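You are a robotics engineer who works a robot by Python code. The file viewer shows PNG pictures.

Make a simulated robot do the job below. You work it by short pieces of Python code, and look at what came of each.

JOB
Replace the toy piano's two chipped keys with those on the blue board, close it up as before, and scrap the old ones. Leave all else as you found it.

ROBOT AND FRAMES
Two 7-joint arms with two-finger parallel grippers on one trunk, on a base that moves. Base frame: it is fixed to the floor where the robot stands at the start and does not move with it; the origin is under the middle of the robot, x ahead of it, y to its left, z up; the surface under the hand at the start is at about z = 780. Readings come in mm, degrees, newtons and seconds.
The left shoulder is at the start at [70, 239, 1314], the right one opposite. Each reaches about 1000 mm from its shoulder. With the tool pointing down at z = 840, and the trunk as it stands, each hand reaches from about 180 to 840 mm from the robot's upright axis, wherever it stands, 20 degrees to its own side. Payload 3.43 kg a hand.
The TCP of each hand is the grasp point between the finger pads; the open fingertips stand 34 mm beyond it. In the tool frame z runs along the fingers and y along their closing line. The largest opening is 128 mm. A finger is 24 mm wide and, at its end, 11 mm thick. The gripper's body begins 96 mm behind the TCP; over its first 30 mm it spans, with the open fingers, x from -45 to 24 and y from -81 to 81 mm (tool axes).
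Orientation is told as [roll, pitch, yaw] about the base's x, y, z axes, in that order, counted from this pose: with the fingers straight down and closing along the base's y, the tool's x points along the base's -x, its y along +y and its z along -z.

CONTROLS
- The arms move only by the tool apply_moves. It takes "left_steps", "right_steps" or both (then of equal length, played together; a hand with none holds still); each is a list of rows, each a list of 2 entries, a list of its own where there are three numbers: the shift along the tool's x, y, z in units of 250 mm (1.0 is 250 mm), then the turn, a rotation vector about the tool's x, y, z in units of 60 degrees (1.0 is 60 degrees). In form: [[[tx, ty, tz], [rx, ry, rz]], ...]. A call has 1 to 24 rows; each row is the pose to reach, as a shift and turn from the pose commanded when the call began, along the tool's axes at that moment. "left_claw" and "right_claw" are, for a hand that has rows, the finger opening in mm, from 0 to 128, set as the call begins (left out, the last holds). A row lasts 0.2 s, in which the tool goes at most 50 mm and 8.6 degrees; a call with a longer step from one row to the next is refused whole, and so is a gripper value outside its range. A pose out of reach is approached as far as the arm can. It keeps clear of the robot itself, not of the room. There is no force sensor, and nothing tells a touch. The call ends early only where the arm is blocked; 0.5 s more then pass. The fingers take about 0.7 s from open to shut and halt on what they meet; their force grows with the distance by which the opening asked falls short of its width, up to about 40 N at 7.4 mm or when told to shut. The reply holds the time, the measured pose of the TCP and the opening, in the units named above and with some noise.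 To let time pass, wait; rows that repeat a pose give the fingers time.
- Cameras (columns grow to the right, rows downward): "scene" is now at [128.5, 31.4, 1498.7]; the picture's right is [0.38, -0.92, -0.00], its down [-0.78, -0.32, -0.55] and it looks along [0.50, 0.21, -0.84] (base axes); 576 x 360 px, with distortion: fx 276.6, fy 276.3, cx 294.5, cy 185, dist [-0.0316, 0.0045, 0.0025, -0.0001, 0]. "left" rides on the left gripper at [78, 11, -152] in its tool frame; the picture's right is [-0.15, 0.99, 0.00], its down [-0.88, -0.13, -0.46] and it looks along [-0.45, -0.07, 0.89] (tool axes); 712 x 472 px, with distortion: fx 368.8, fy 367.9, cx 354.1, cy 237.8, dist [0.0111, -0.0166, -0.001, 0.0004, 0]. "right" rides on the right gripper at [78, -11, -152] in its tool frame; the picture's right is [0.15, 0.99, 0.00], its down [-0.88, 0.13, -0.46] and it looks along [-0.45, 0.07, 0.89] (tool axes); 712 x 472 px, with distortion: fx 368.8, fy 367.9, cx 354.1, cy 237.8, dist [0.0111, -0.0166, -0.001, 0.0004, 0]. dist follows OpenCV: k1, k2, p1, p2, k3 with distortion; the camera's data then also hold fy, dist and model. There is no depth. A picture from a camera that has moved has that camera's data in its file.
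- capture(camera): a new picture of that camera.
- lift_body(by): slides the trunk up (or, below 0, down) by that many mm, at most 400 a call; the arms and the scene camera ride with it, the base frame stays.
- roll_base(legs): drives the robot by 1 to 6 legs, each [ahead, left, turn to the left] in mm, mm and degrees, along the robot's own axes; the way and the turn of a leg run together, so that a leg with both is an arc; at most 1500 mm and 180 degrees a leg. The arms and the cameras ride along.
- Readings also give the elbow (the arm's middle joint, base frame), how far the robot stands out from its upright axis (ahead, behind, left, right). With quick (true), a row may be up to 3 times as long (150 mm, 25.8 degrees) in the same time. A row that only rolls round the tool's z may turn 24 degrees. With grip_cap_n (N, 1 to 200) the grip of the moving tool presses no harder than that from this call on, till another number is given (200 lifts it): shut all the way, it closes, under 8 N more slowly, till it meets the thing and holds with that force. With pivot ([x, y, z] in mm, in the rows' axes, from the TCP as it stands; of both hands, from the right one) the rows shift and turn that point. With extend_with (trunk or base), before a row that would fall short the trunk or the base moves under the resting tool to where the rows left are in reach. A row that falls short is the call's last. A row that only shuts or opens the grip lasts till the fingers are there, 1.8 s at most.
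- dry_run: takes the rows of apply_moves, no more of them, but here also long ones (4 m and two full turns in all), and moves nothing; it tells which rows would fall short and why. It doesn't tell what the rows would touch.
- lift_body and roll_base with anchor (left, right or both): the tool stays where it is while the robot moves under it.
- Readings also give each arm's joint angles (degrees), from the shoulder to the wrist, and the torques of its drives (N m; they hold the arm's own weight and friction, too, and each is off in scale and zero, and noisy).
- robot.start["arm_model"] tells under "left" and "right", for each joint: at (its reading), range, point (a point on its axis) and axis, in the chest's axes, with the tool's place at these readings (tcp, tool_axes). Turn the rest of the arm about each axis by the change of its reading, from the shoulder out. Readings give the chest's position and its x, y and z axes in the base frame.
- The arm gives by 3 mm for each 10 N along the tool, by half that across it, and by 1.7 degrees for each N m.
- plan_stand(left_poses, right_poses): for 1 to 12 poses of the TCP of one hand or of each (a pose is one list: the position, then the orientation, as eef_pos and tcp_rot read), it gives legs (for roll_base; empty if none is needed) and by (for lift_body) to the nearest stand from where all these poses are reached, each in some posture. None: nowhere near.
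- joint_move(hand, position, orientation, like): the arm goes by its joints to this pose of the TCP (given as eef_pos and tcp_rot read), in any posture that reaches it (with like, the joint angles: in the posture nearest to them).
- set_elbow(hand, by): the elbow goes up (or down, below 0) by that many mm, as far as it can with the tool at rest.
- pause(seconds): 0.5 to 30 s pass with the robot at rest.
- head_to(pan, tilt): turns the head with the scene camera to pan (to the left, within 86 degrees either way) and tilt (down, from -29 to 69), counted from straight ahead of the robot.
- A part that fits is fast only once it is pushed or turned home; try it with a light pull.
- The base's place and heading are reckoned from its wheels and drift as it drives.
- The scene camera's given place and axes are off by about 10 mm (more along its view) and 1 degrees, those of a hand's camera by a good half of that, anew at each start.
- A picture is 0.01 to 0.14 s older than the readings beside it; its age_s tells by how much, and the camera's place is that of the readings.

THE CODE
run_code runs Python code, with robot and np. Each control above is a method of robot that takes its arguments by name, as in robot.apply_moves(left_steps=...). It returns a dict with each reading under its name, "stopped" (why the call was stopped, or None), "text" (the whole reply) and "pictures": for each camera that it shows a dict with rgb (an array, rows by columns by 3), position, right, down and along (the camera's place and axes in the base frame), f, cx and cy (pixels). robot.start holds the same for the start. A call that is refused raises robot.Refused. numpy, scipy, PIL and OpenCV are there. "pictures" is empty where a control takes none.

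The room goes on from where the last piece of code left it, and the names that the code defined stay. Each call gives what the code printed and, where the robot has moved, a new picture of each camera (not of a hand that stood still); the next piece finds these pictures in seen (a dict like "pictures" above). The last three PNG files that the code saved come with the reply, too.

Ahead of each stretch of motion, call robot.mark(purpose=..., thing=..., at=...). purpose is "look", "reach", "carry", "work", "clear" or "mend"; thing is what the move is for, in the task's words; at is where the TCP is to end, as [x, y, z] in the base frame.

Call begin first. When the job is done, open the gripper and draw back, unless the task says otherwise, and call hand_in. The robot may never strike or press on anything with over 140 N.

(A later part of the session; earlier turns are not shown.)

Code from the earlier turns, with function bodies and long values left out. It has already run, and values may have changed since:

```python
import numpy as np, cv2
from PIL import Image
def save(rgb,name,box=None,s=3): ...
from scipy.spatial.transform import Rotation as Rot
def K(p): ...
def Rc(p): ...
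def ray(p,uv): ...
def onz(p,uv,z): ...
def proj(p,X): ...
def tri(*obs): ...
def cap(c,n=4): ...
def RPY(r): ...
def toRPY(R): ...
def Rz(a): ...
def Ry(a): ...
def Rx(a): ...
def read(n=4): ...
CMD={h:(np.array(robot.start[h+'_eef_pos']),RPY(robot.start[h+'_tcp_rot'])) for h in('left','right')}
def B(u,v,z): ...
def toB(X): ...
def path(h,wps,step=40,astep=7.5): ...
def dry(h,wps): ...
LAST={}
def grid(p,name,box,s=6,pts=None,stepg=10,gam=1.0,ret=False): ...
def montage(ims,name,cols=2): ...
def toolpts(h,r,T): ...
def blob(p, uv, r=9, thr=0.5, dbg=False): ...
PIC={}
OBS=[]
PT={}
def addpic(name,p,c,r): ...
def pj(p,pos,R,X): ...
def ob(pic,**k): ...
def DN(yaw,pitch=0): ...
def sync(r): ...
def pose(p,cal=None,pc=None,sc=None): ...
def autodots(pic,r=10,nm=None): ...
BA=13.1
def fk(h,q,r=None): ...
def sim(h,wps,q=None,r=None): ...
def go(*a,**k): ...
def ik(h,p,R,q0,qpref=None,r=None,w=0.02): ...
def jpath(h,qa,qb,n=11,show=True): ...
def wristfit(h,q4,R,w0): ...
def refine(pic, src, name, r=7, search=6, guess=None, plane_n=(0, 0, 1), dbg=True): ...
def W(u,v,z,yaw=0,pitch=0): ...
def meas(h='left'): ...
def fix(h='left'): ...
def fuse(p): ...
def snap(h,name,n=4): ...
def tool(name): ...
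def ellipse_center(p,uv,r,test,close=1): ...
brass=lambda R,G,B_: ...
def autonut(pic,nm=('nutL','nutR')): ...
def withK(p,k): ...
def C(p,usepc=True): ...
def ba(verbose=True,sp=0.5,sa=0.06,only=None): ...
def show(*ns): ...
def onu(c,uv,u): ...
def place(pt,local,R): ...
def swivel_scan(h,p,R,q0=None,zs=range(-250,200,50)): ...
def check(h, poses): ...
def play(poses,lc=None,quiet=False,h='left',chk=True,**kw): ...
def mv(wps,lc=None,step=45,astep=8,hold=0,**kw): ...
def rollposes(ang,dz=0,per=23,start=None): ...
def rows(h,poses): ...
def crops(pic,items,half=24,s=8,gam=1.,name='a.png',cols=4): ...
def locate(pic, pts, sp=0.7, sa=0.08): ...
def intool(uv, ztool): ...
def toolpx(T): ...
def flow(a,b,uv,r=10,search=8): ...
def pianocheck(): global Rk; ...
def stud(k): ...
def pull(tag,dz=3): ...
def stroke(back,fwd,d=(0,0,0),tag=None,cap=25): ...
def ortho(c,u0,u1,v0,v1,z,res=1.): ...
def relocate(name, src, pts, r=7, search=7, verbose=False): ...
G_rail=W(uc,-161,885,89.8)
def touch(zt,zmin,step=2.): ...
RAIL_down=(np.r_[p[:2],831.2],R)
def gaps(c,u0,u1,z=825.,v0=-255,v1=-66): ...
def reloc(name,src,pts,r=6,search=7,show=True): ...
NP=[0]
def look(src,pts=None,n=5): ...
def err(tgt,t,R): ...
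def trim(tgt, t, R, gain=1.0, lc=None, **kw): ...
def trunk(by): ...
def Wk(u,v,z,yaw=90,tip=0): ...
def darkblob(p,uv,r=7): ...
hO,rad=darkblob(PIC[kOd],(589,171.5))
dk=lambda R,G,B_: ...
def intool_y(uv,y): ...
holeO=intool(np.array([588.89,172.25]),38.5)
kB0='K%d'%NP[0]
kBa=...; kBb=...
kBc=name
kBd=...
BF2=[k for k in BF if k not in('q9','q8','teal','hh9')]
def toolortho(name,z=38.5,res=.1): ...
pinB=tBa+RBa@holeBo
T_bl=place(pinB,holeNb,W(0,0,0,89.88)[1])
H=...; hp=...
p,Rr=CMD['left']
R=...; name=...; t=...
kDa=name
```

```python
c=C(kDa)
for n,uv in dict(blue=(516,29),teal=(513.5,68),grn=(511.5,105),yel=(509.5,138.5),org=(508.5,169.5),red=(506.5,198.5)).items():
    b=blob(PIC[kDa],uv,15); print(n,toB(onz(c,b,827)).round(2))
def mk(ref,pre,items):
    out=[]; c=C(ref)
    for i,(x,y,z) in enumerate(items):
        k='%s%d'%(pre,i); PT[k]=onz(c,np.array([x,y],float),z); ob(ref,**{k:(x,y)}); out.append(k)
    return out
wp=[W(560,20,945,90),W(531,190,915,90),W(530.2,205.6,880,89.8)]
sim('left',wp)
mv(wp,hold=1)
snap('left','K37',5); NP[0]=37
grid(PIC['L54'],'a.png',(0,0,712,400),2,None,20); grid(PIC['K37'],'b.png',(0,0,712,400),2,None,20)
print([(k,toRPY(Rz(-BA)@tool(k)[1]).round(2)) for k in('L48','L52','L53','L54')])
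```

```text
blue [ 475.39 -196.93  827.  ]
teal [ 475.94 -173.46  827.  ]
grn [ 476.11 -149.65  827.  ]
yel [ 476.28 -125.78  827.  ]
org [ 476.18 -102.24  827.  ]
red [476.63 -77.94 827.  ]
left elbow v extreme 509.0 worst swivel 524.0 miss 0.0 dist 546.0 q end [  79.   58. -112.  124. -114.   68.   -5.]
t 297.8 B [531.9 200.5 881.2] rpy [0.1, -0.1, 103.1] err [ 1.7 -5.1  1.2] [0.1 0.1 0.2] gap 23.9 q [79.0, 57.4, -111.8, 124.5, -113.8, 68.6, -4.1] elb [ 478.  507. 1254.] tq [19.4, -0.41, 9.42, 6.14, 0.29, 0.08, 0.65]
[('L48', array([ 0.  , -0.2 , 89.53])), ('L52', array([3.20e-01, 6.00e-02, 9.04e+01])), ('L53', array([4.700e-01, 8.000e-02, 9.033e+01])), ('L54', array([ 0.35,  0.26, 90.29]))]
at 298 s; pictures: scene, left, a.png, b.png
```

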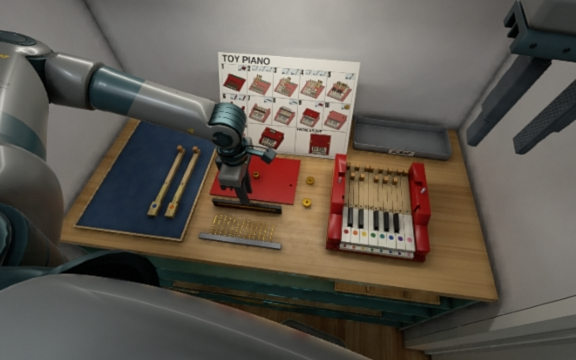

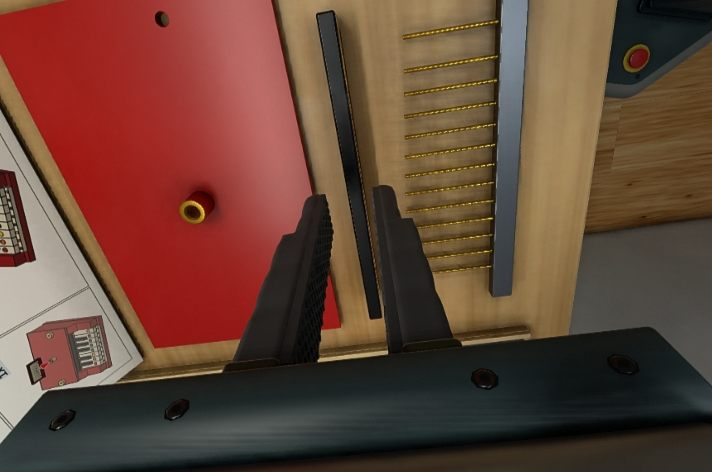

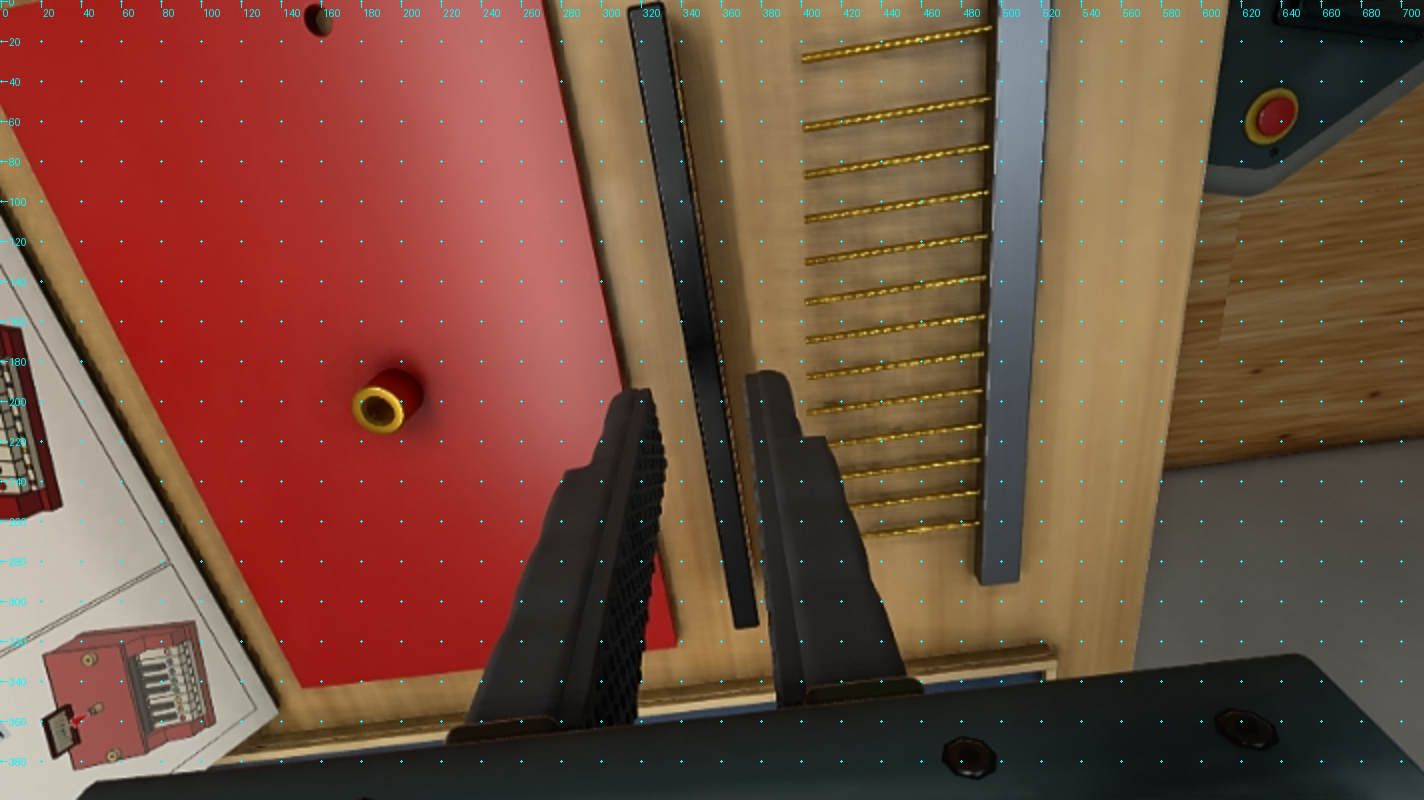

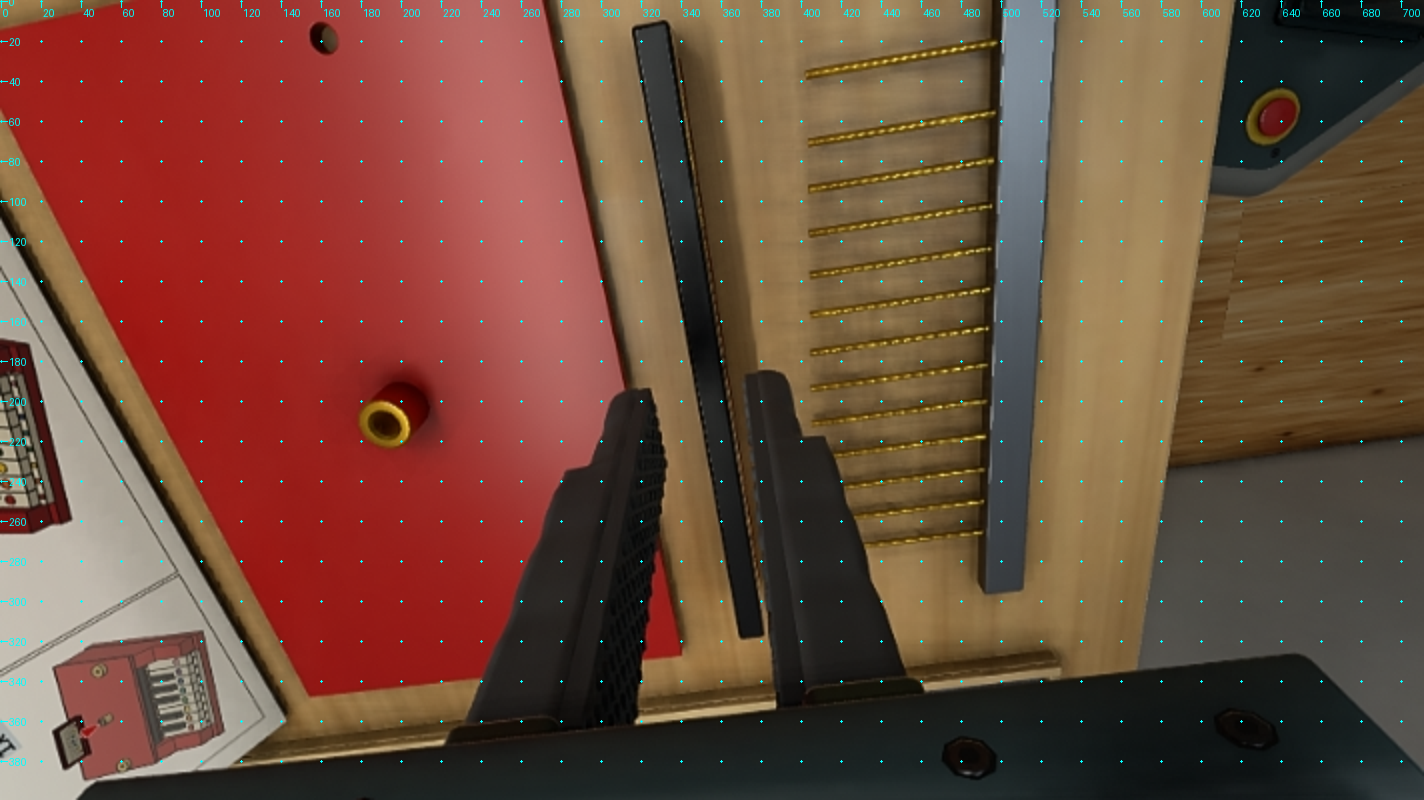

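```python
TF=mk('L54','t',[(188.5,204.5,804),(150.5,343,786),(338,323,786),(489.5,291,794),(509,290,794),(401,28.5,787),(401.5,63,787),(402,87,787),(402,109,787),(402.5,130.5,787),(403,150,787),(403,170,787),(139,355,780),(366.5,314,813.5),(378.5,313,813.5),(85,281,815),(494.5,48,789),(492,137,789),(489,228,789)])
t53,R53=reloc('L53',['L54'],TF,search=6)
t,R=reloc('K37',['L54'],TF,search=9)
c=C('K37')
ends=[onz(c,np.array(uv,float),813.5) for uv in((315.7,13.5),(333,10),(369.5,318.5),(381.3,317.3))]
print([toB(e).round(1) for e in ends],toB(np.mean(ends,0)).round(2))
im=[grid(PIC['K37'],None,(305,0,345,40),12,None,5,0.7,True),grid(PIC['K37'],None,(355,295,395,335),12,None,5,0.7,True)]
montage(im,'a.png',2)
```

```text
L53 13 pts rms 0.17 bad ['t0', 't15'] pc [-0.23  0.33  0.1  -0.71 -1.25 -0.02] tool [529.84 205.76 832.82] [ 1.000e-01 -7.000e-02  9.024e+01]
K37 17 pts rms 0.18 bad ['t14'] pc [-0.   -0.01 -0.12 -0.2  -0.59 -1.66] tool [530.84 200.91 879.57] [ 1.80e-01 -2.00e-02  9.01e+01]
[array([534.5, 105.4, 813.5]), array([525.6, 105.2, 813.5]), array([533.4, 305.2, 813.5]), array([524.4, 305.4, 813.5])] [529.47 205.29 813.5 ]
at 298 s; pictures: a.png
```

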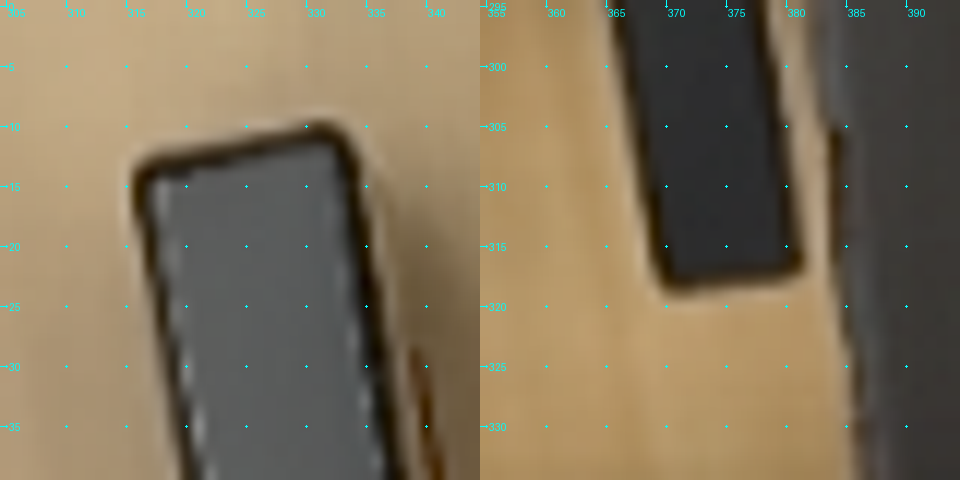

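```python
def goto(tg,t,R,n=3,first=None,hold=0,gain=1.,**kw):
    # go from the measured pose (t,R) to tg: shift the commanded pose by the difference; sideways part first
    p,Rc_=CMD['left']; dR=Rot.from_matrix(tg[1]@R.T).as_matrix(); off=tg[0]-t; off[:2]*=gain
    ps=[(p+off*[1,1,i/n],dR@Rc_) for i in range(1,n+1)]
    return play(ps+[ps[-1]]*hold,**kw)
G_r2=W(529.6,205.7,832.5,90.3)
goto(G_r2,t,R,3,gain=.7)
name,t,R=look(['L53','L54'],TF); kR1=name
print(err(G_r2,t,R))
```

```text
t 299.5 B [529.  205.3 833.1] rpy [-0.1, 0.0, 103.2] err [-0.3 -3.6  0.2] [0.  0.1 0.1] gap 23.9 q [75.1, 55.9, -114.2, 120.8, -118.7, 64.5, -3.3] elb [ 479.  498. 1228.] tq [19.35, 1.37, 9.01, 6.66, 0.26, 0.02, 0.55]
K38 13 pts rms 0.32 bad ['t0', 't9', 't15'] pc [-0.35  0.18 -0.07 -0.55 -1.62  0.02] tool [528.6  205.17 833.62] [-0.35 -0.31 90.09]
(array([-1.00448866, -0.52904875,  1.12162782]), array([ 0.30780764, -0.34804824, -0.21122167]))
at 300 s; pictures: scene, left
```

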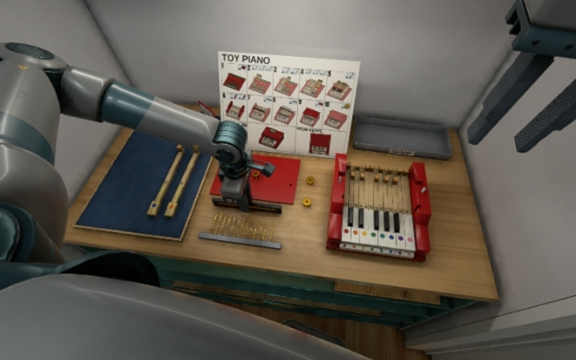

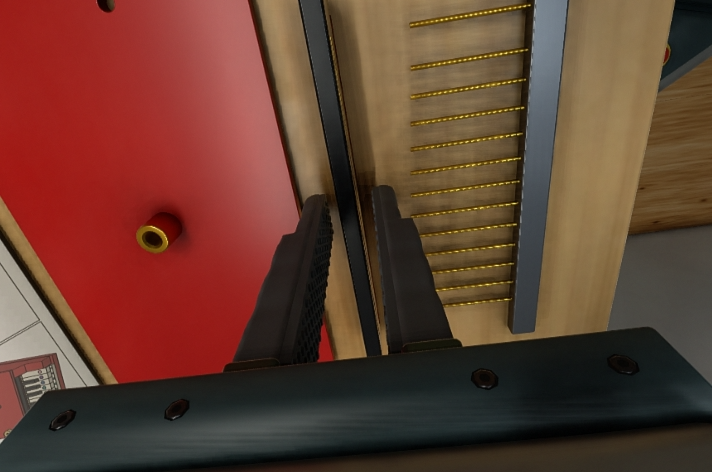

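```python
play([CMD['left']],lc=0,grip_cap_n=20)
name,t,R=look([kR1,'L53'],TF); kR2=name
railH=R.T@(B(529.5,205.5,813.5)-t); print('rail top centre in tool',railH)
robot.mark(purpose="carry",thing="stop rail",at=[float(x) for x in G_rail[0]])
fix()
wp=[W(529.5,204,880,90.2),W(540,140,950,90),W(554,-120,955,89.6),W(554.8,-161,932,89.5)]
mv(wp,hold=1)
RF=[k for k in['red','yel','grn','teal','pur','pink','h1','h2','h4','h5','h6','h7','h8','h9','h10']]
print({k:sorted({o[0] for o in OBS if o[1]==k and o[0] in('L46','L47','L48','L49','L50','L51')}) for k in PT if any(o[1]==k and o[0] in('L46','L47','L48','L49','L50','L51') for o in OBS)})
name,t,R=look(['L50','L46'],RF); kR3=name
grid(PIC[name],'a.png',(0,0,712,400),2,None,20); grid(PIC['L50'],'b.png',(0,0,712,400),2,None,20)
```

```text
t 300.5 B [529.2 205.8 832.8] rpy [0.1, -0.1, 103.1] err [-0.1 -3.1 -0.1] [0.1 0.3 0. ] gap 9.1 q [75.1, 55.9, -114.2, 120.6, -118.3, 64.3, -3.7] elb [ 479.  498. 1228.] tq [20.28, 1.08, 9.25, 6.04, 0.34, -0.04, 0.62]
K39 11 pts rms 0.23 bad [] pc [-0.09 -0.03 -0.08 -0.35 -0.54 -0.49] tool [528.93 205.8  832.86] [ 9.000e-02 -1.300e-01  9.007e+01]
rail top centre in tool [ 0.34872376 -0.60493439 19.35796232]
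t 304.3 B [ 554.9 -161.2  932.9] rpy [-0.5, 0.0, 102.8] err [ 0.1 -0.2  0.9] [ 0.1 -0.5  0.2] gap 9.0 q [81.9, 9.4, -101.6, 95.0, -99.9, 77.8, 10.4] elb [ 578.  169. 1249.] tq [29.05, -2.28, 11.95, 4.39, 0.34, 0.13, 0.64]
{'grn': ['L46', 'L47', 'L48', 'L50'], 'pur': ['L46', 'L47', 'L48', 'L50'], 'red': ['L46', 'L47', 'L48', 'L50'], 'teal': ['L46', 'L47', 'L48', 'L50'], 'yel': ['L46', 'L47', 'L48', 'L50'], 'h1': ['L46'], 'h10': ['L46'], 'h2': ['L46'], 'h3': ['L46'], 'h4': ['L46'], 'h5': ['L46'], 'h6': ['L46'], 'h7': ['L46'], 'h8': ['L46'], 'h9': ['L46']}
K40 15 pts rms 0.11 bad [] pc [ 0.05  0.03 -0.17  0.59 -0.87  1.17] tool [ 554.5  -162.    933.97] [-0.45  0.14 89.92]
at 304 s; pictures: scene, left, a.png, b.png
```

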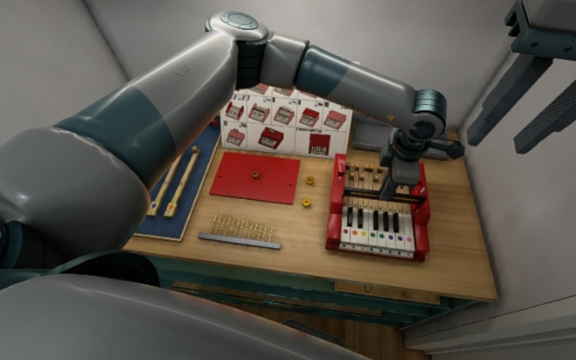

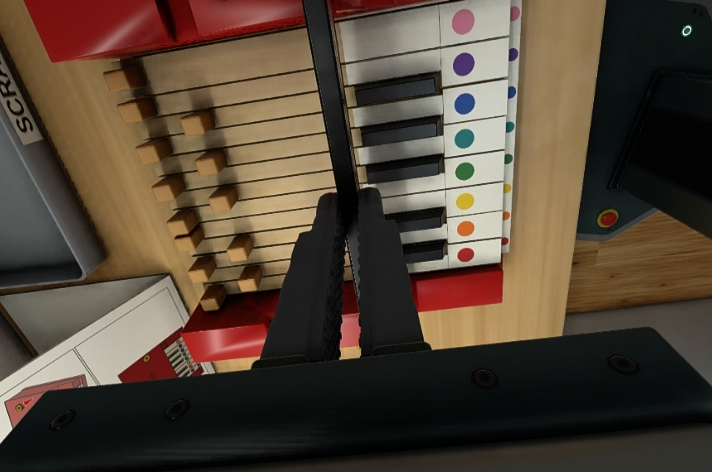

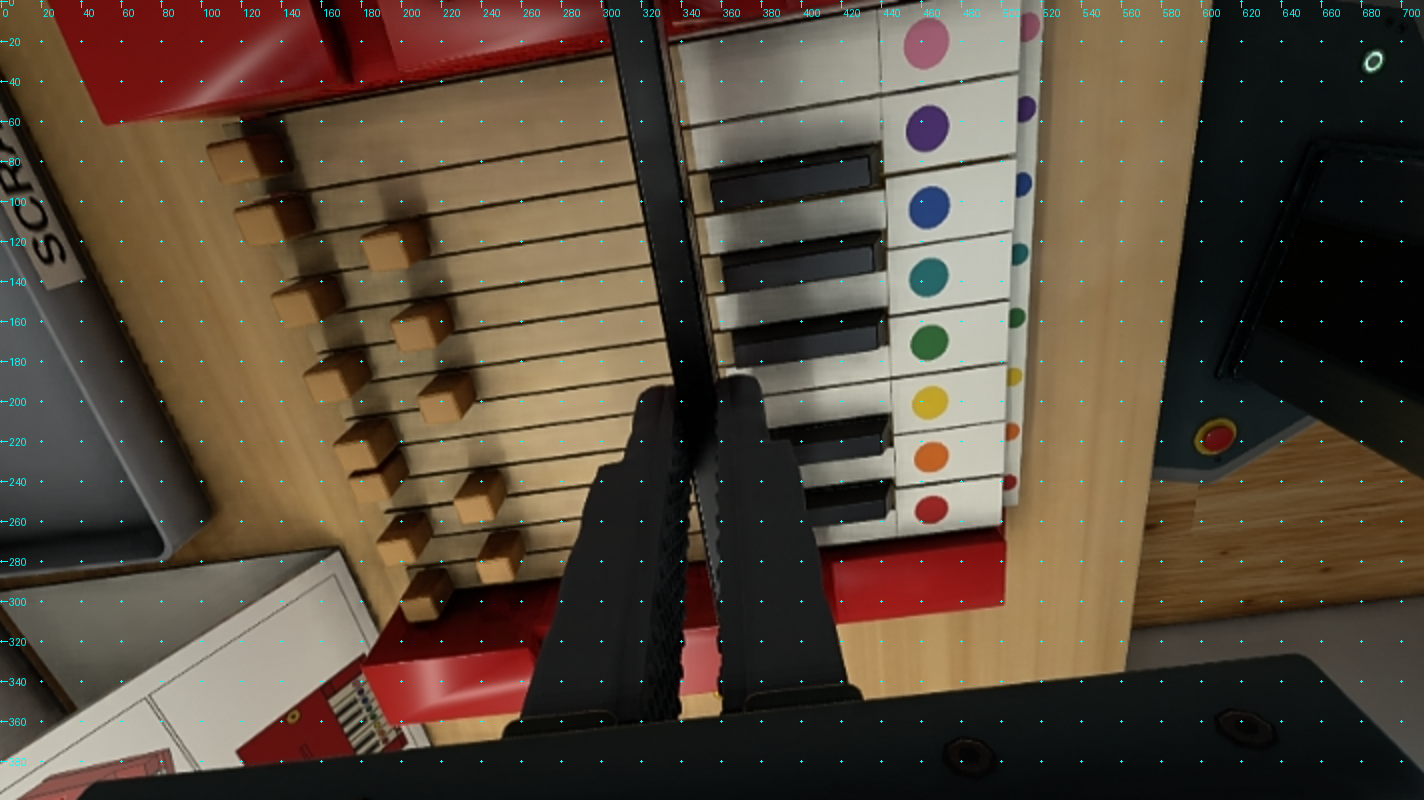

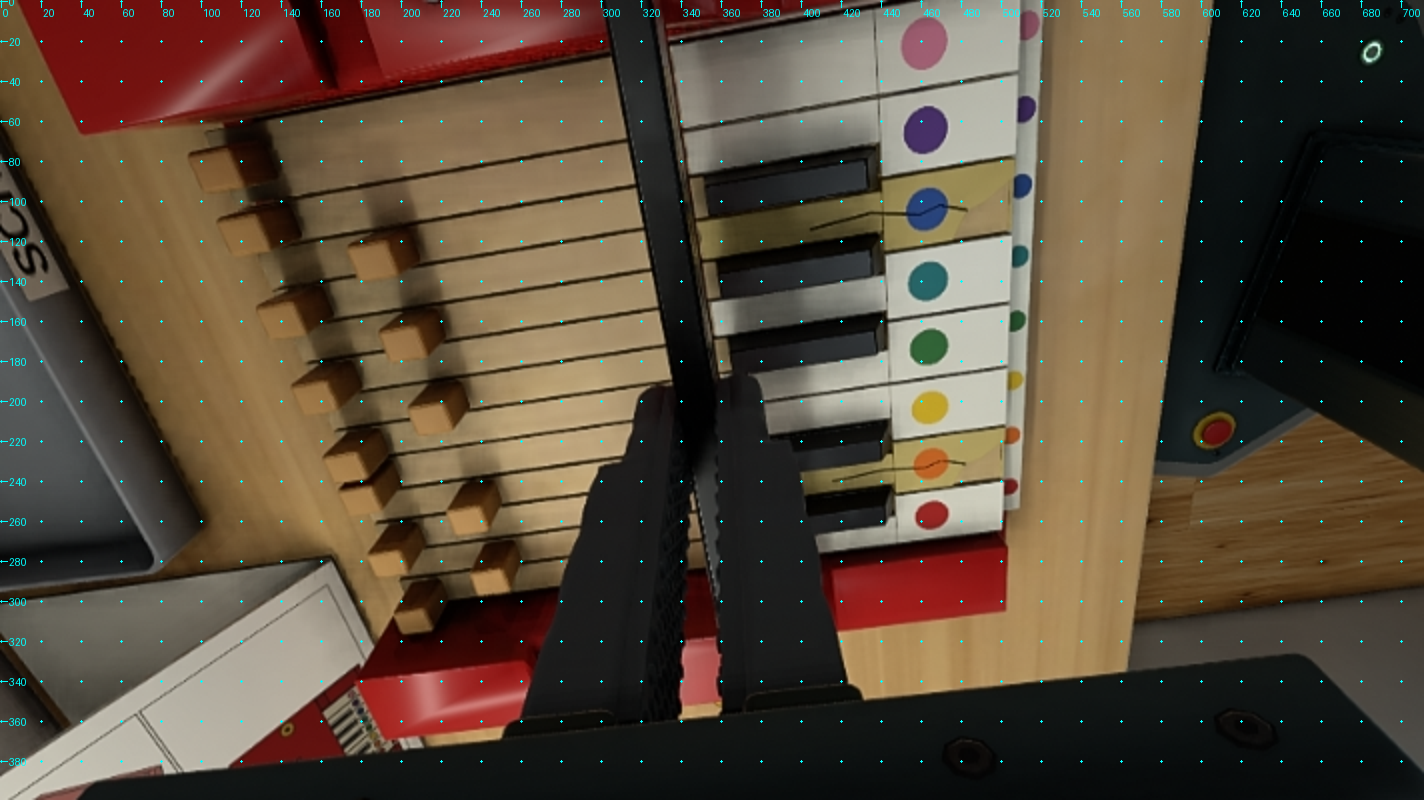

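```python
T_r=W(554.85,-161.2,884.7,89.62)
tg=(T_r[0]+[0,0,42],T_r[1])
goto(tg,t,R,1,gain=.8,quiet=True)
name,t,R=look([kR3,'L50','L46'],RF); kR4=name
def railends(t,R): return [toB(t+R@np.array([s*101+.3,0,54])).round(2) for s in(-1,1)]
print(err(tg,t,R),railends(t,R),'ref',railends(*tool('L48')))
```

```text
K41 14 pts rms 0.14 bad [] pc [ 0.01  0.03 -0.23  0.42 -0.24  1.53] tool [ 556.03 -160.73  927.35] [ 0.24 -0.22 89.47]
(array([1.17542971, 0.47436807, 0.64589661]), array([ 0.22120768,  0.24217767, -0.15037925])) [array([556.73, -59.82, 873.73]), array([ 554.86, -261.81,  872.96])] ref [array([555.67, -60.17, 830.85]), array([ 554.02, -262.16,  830.13])]
at 305 s; pictures: scene, left
```

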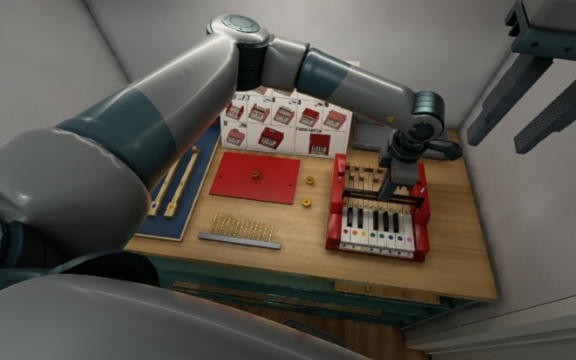

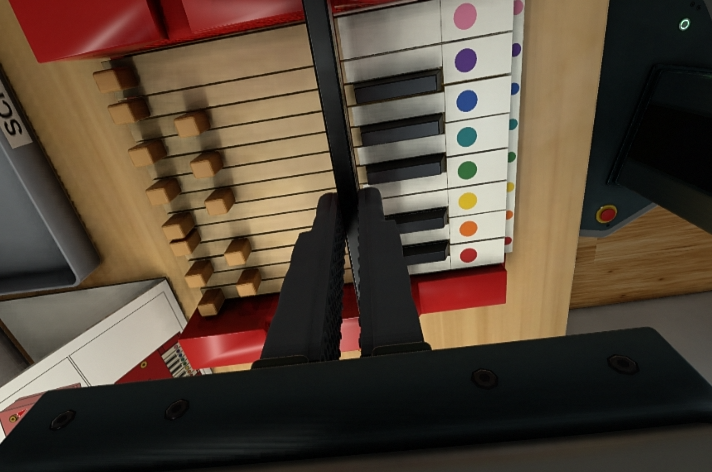

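```python
p,Rc_=CMD['left']
play([(p+B(-1.1,-.3,-1.5),Rc_)],quiet=True,chk=False)
name,t,R=look([kR4,'L50','L46'],RF); kR5=name
e=np.array(railends(t,R))-np.array(railends(*tool('L48'))); print(e)
if np.abs(e[:,0]).max()<.7 and np.abs(e[:,1]).max()<1.2:
    T0=np.array(LAST['left_joint torques'])
    trunk(-11)
    name,t,R=look([kR5,'L50','L46'],RF); kR6=name
    print(np.array(railends(t,R))-np.array(railends(*tool('L48'))),(np.array(LAST['left_joint torques'])-T0).round(1))
```

```text
K42 14 pts rms 0.12 bad [] pc [ 0.01  0.05 -0.21  0.99 -0.1   1.72] tool [ 555.22 -160.87  925.33] [ 0.19 -0.24 89.43]
[[3.700e-01 2.200e-01 4.091e+01]
 [2.000e-02 2.200e-01 4.078e+01]]
trunk -11 t 306.6 stopped None chest dz -8.9 B [ 554.6 -158.9  912.6] tq [28.2, -3.38, 11.45, 4.28, 0.23, -0.09, 0.65] travel [-783.0, 157.0]
K43 14 pts rms 0.15 bad [] pc [ 0.02  0.07 -0.26  1.24 -1.16  1.65] tool [ 554.95 -160.82  915.06] [ 0.16 -0.23 89.48]
[[ 0.05  0.27 30.62]
 [-0.14  0.27 30.52]] [-0.2  0.2  0.2 -0.4  0.1 -0.   0. ]
at 307 s; pictures: scene, right, left
```

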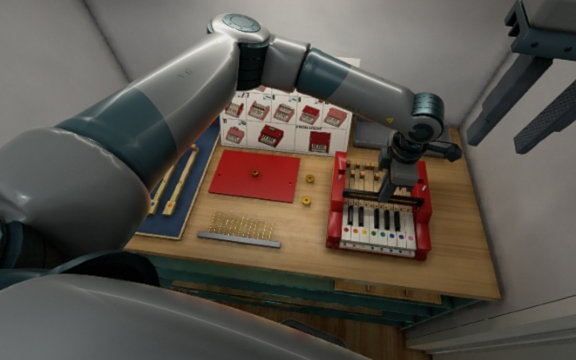

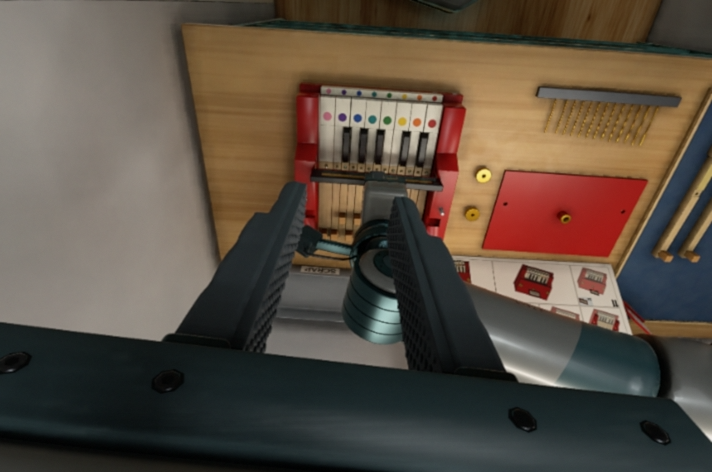

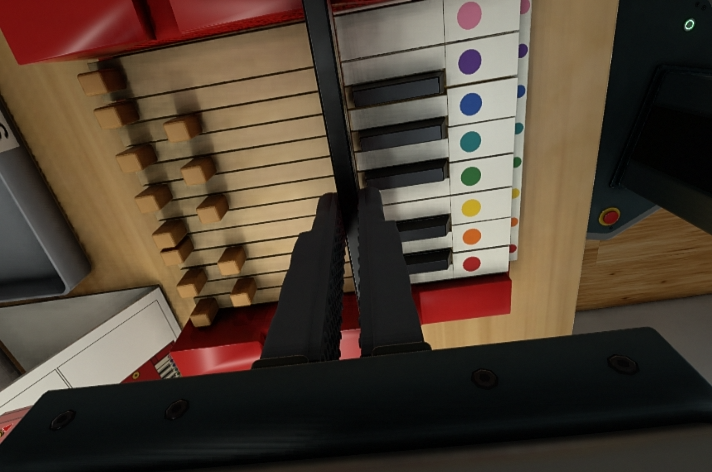

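```python
print([flow(kR5,kR6,np.array(uv,float),6,4) for uv in((304,12),(331,12),(322,110))])
trunk(-30)
name,t,R=look(['L48','L46',kR6],RF); kR7=name
print(np.array(railends(t,R))-np.array(railends(*tool('L48'))),(np.array(LAST['left_joint torques'])-T0).round(1))
montage([grid(PIC[k],None,(260,0,420,230),4,None,20,0.6,True) for k in('L48',name)],'a.png',2)
```

```text
[(array([-0.875, -4.   ]), 0.95), (array([-0.25 , -1.375]), 0.94), (array([0.5  , 2.375]), 0.99)]
trunk -30 t 307.8 stopped None chest dz -28.6 B [ 555.1 -160.5  886.5] tq [25.88, -2.73, 9.49, 4.96, 0.27, -0.2, 0.67] travel [-753.0, 187.0]
K44 13 pts rms 0.19 bad [] pc [ 0.01  0.05 -0.16  0.46 -0.83  1.13] tool [ 554.75 -161.2   887.63] [ 7.000e-02 -2.600e-01  8.946e+01]
[[-0.04 -0.09  3.25]
 [-0.28 -0.09  3.04]] [-2.6  0.9 -1.8  0.3  0.1 -0.1  0. ]
at 308 s; pictures: scene, right, left, a.png
```

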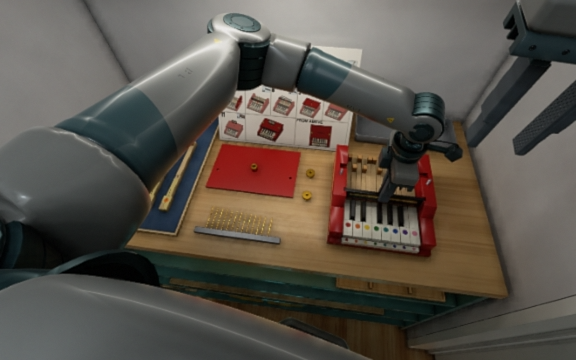

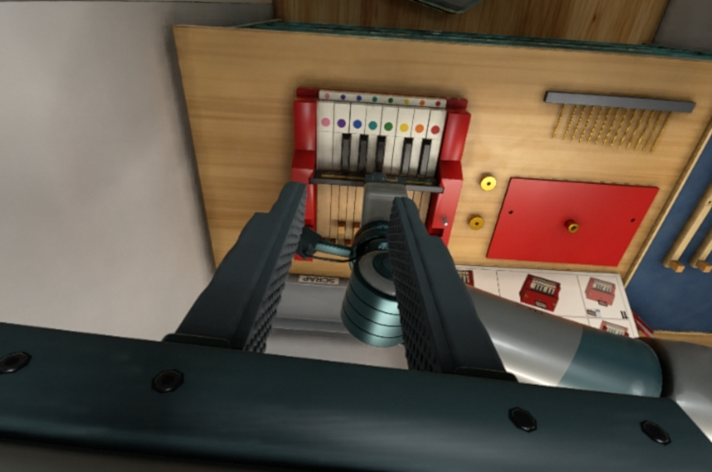

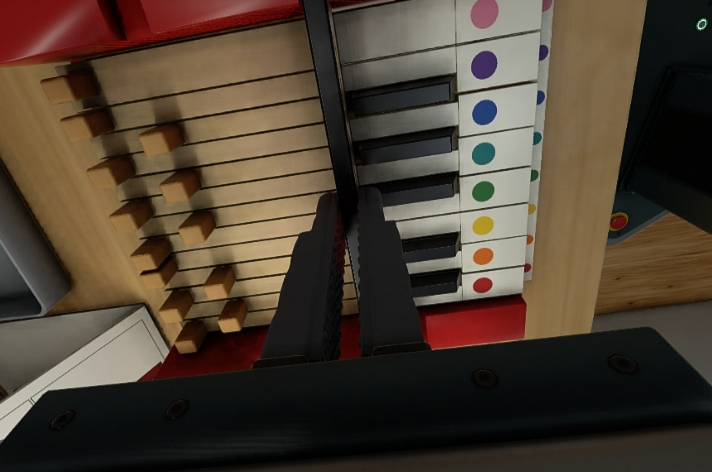

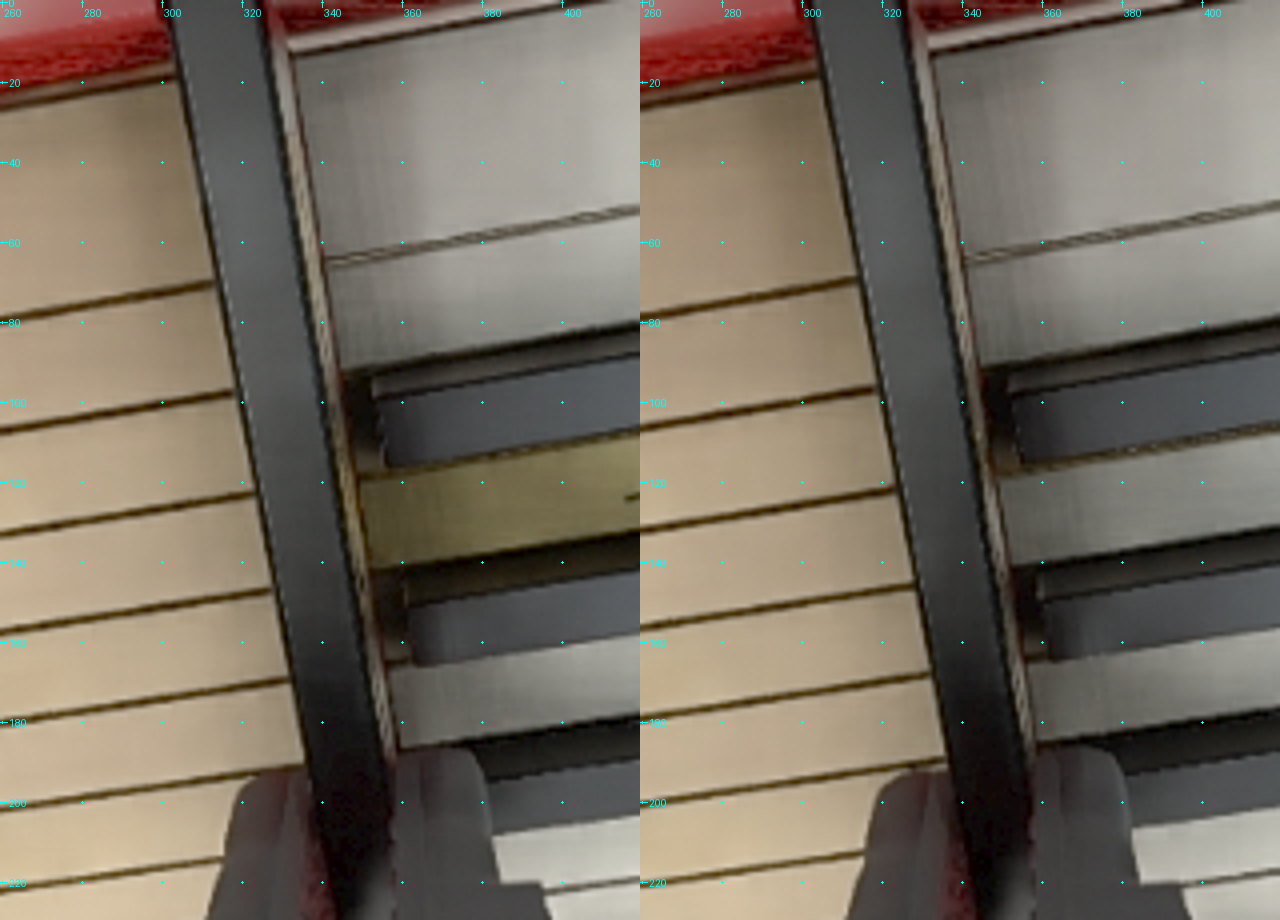

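```python
robot.mark(purpose="clear",thing="stop rail",at=[float(x) for x in B(555,-161,935)])
play([CMD['left']],lc=25,quiet=True)
trunk(49)
name,t,R=look(['L46','L50'],RF); kR8=name
montage([grid(PIC[k],None,(340,270,410,340),10,None,10,0.6,True) for k in('L46',name)]+[grid(PIC[k],None,(295,0,365,70),10,None,10,0.6,True) for k in('L46',name)],'a.png',2)
montage([Image.fromarray(PIC[k]['rgb']) for k in('L36','L38','L39','L40','L41','L42','L44','L45')],'b.png',2)
print([ (k,toB(tool(k)[0]).round(1),toRPY(Rz(-BA)@tool(k)[1]).round(2)) for k in('L36','L37','L38','L39','L40','L41','L42','L43','L44','L45')])
```

```text
trunk 49 t 309.5 stopped None chest dz 45.2 B [ 553.4 -158.9  932.1] tq [27.84, -4.07, 11.16, 4.92, 0.3, 0.1, 0.7] travel [-802.0, 138.0]
K45 14 pts rms 0.1 bad [] pc [ 0.04  0.06 -0.21  1.72 -0.32 -0.19] tool [ 554.98 -160.71  931.86] [ 0.17 -0.23 89.48]
[('L36', array([ 628.1, -161.7,  935.8]), array([-3.100e-01, -1.000e-02,  9.014e+01])), ('L37', array([ 628.9, -160.8,  896.8]), array([-0.09, -0.18, 89.59])), ('L38', array([ 629. , -160.5,  896.7]), array([-2.100e-01,  1.000e-02,  8.967e+01])), ('L39', array([ 628.6, -161.1,  896.6]), array([2.400e-01, 3.000e-02, 8.965e+01])), ('L40', array([ 630.7, -160.3,  903.1]), array([ 1.000e-01, -8.000e-02,  8.965e+01])), ('L41', array([ 630. , -160.2,  914.7]), array([ 1.100e-01, -8.000e-02,  8.966e+01])), ('L42', array([ 630.2, -160.9,  947.9]), array([ 0.13, -0.1 , 89.73])), ('L43', array([424.4, 206.1, 833. ]), array([ 0.12,  0.2 , 90.05])), ('L44', array([425.3, 205.6, 821. ]), array([-0.13,  0.25, 90.14])), ('L45', array([425.5, 205.7, 821.1]), array([ 0.24,  0.14, 90.1 ]))]
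at 310 s; pictures: scene, right, left, a.png, b.png
```

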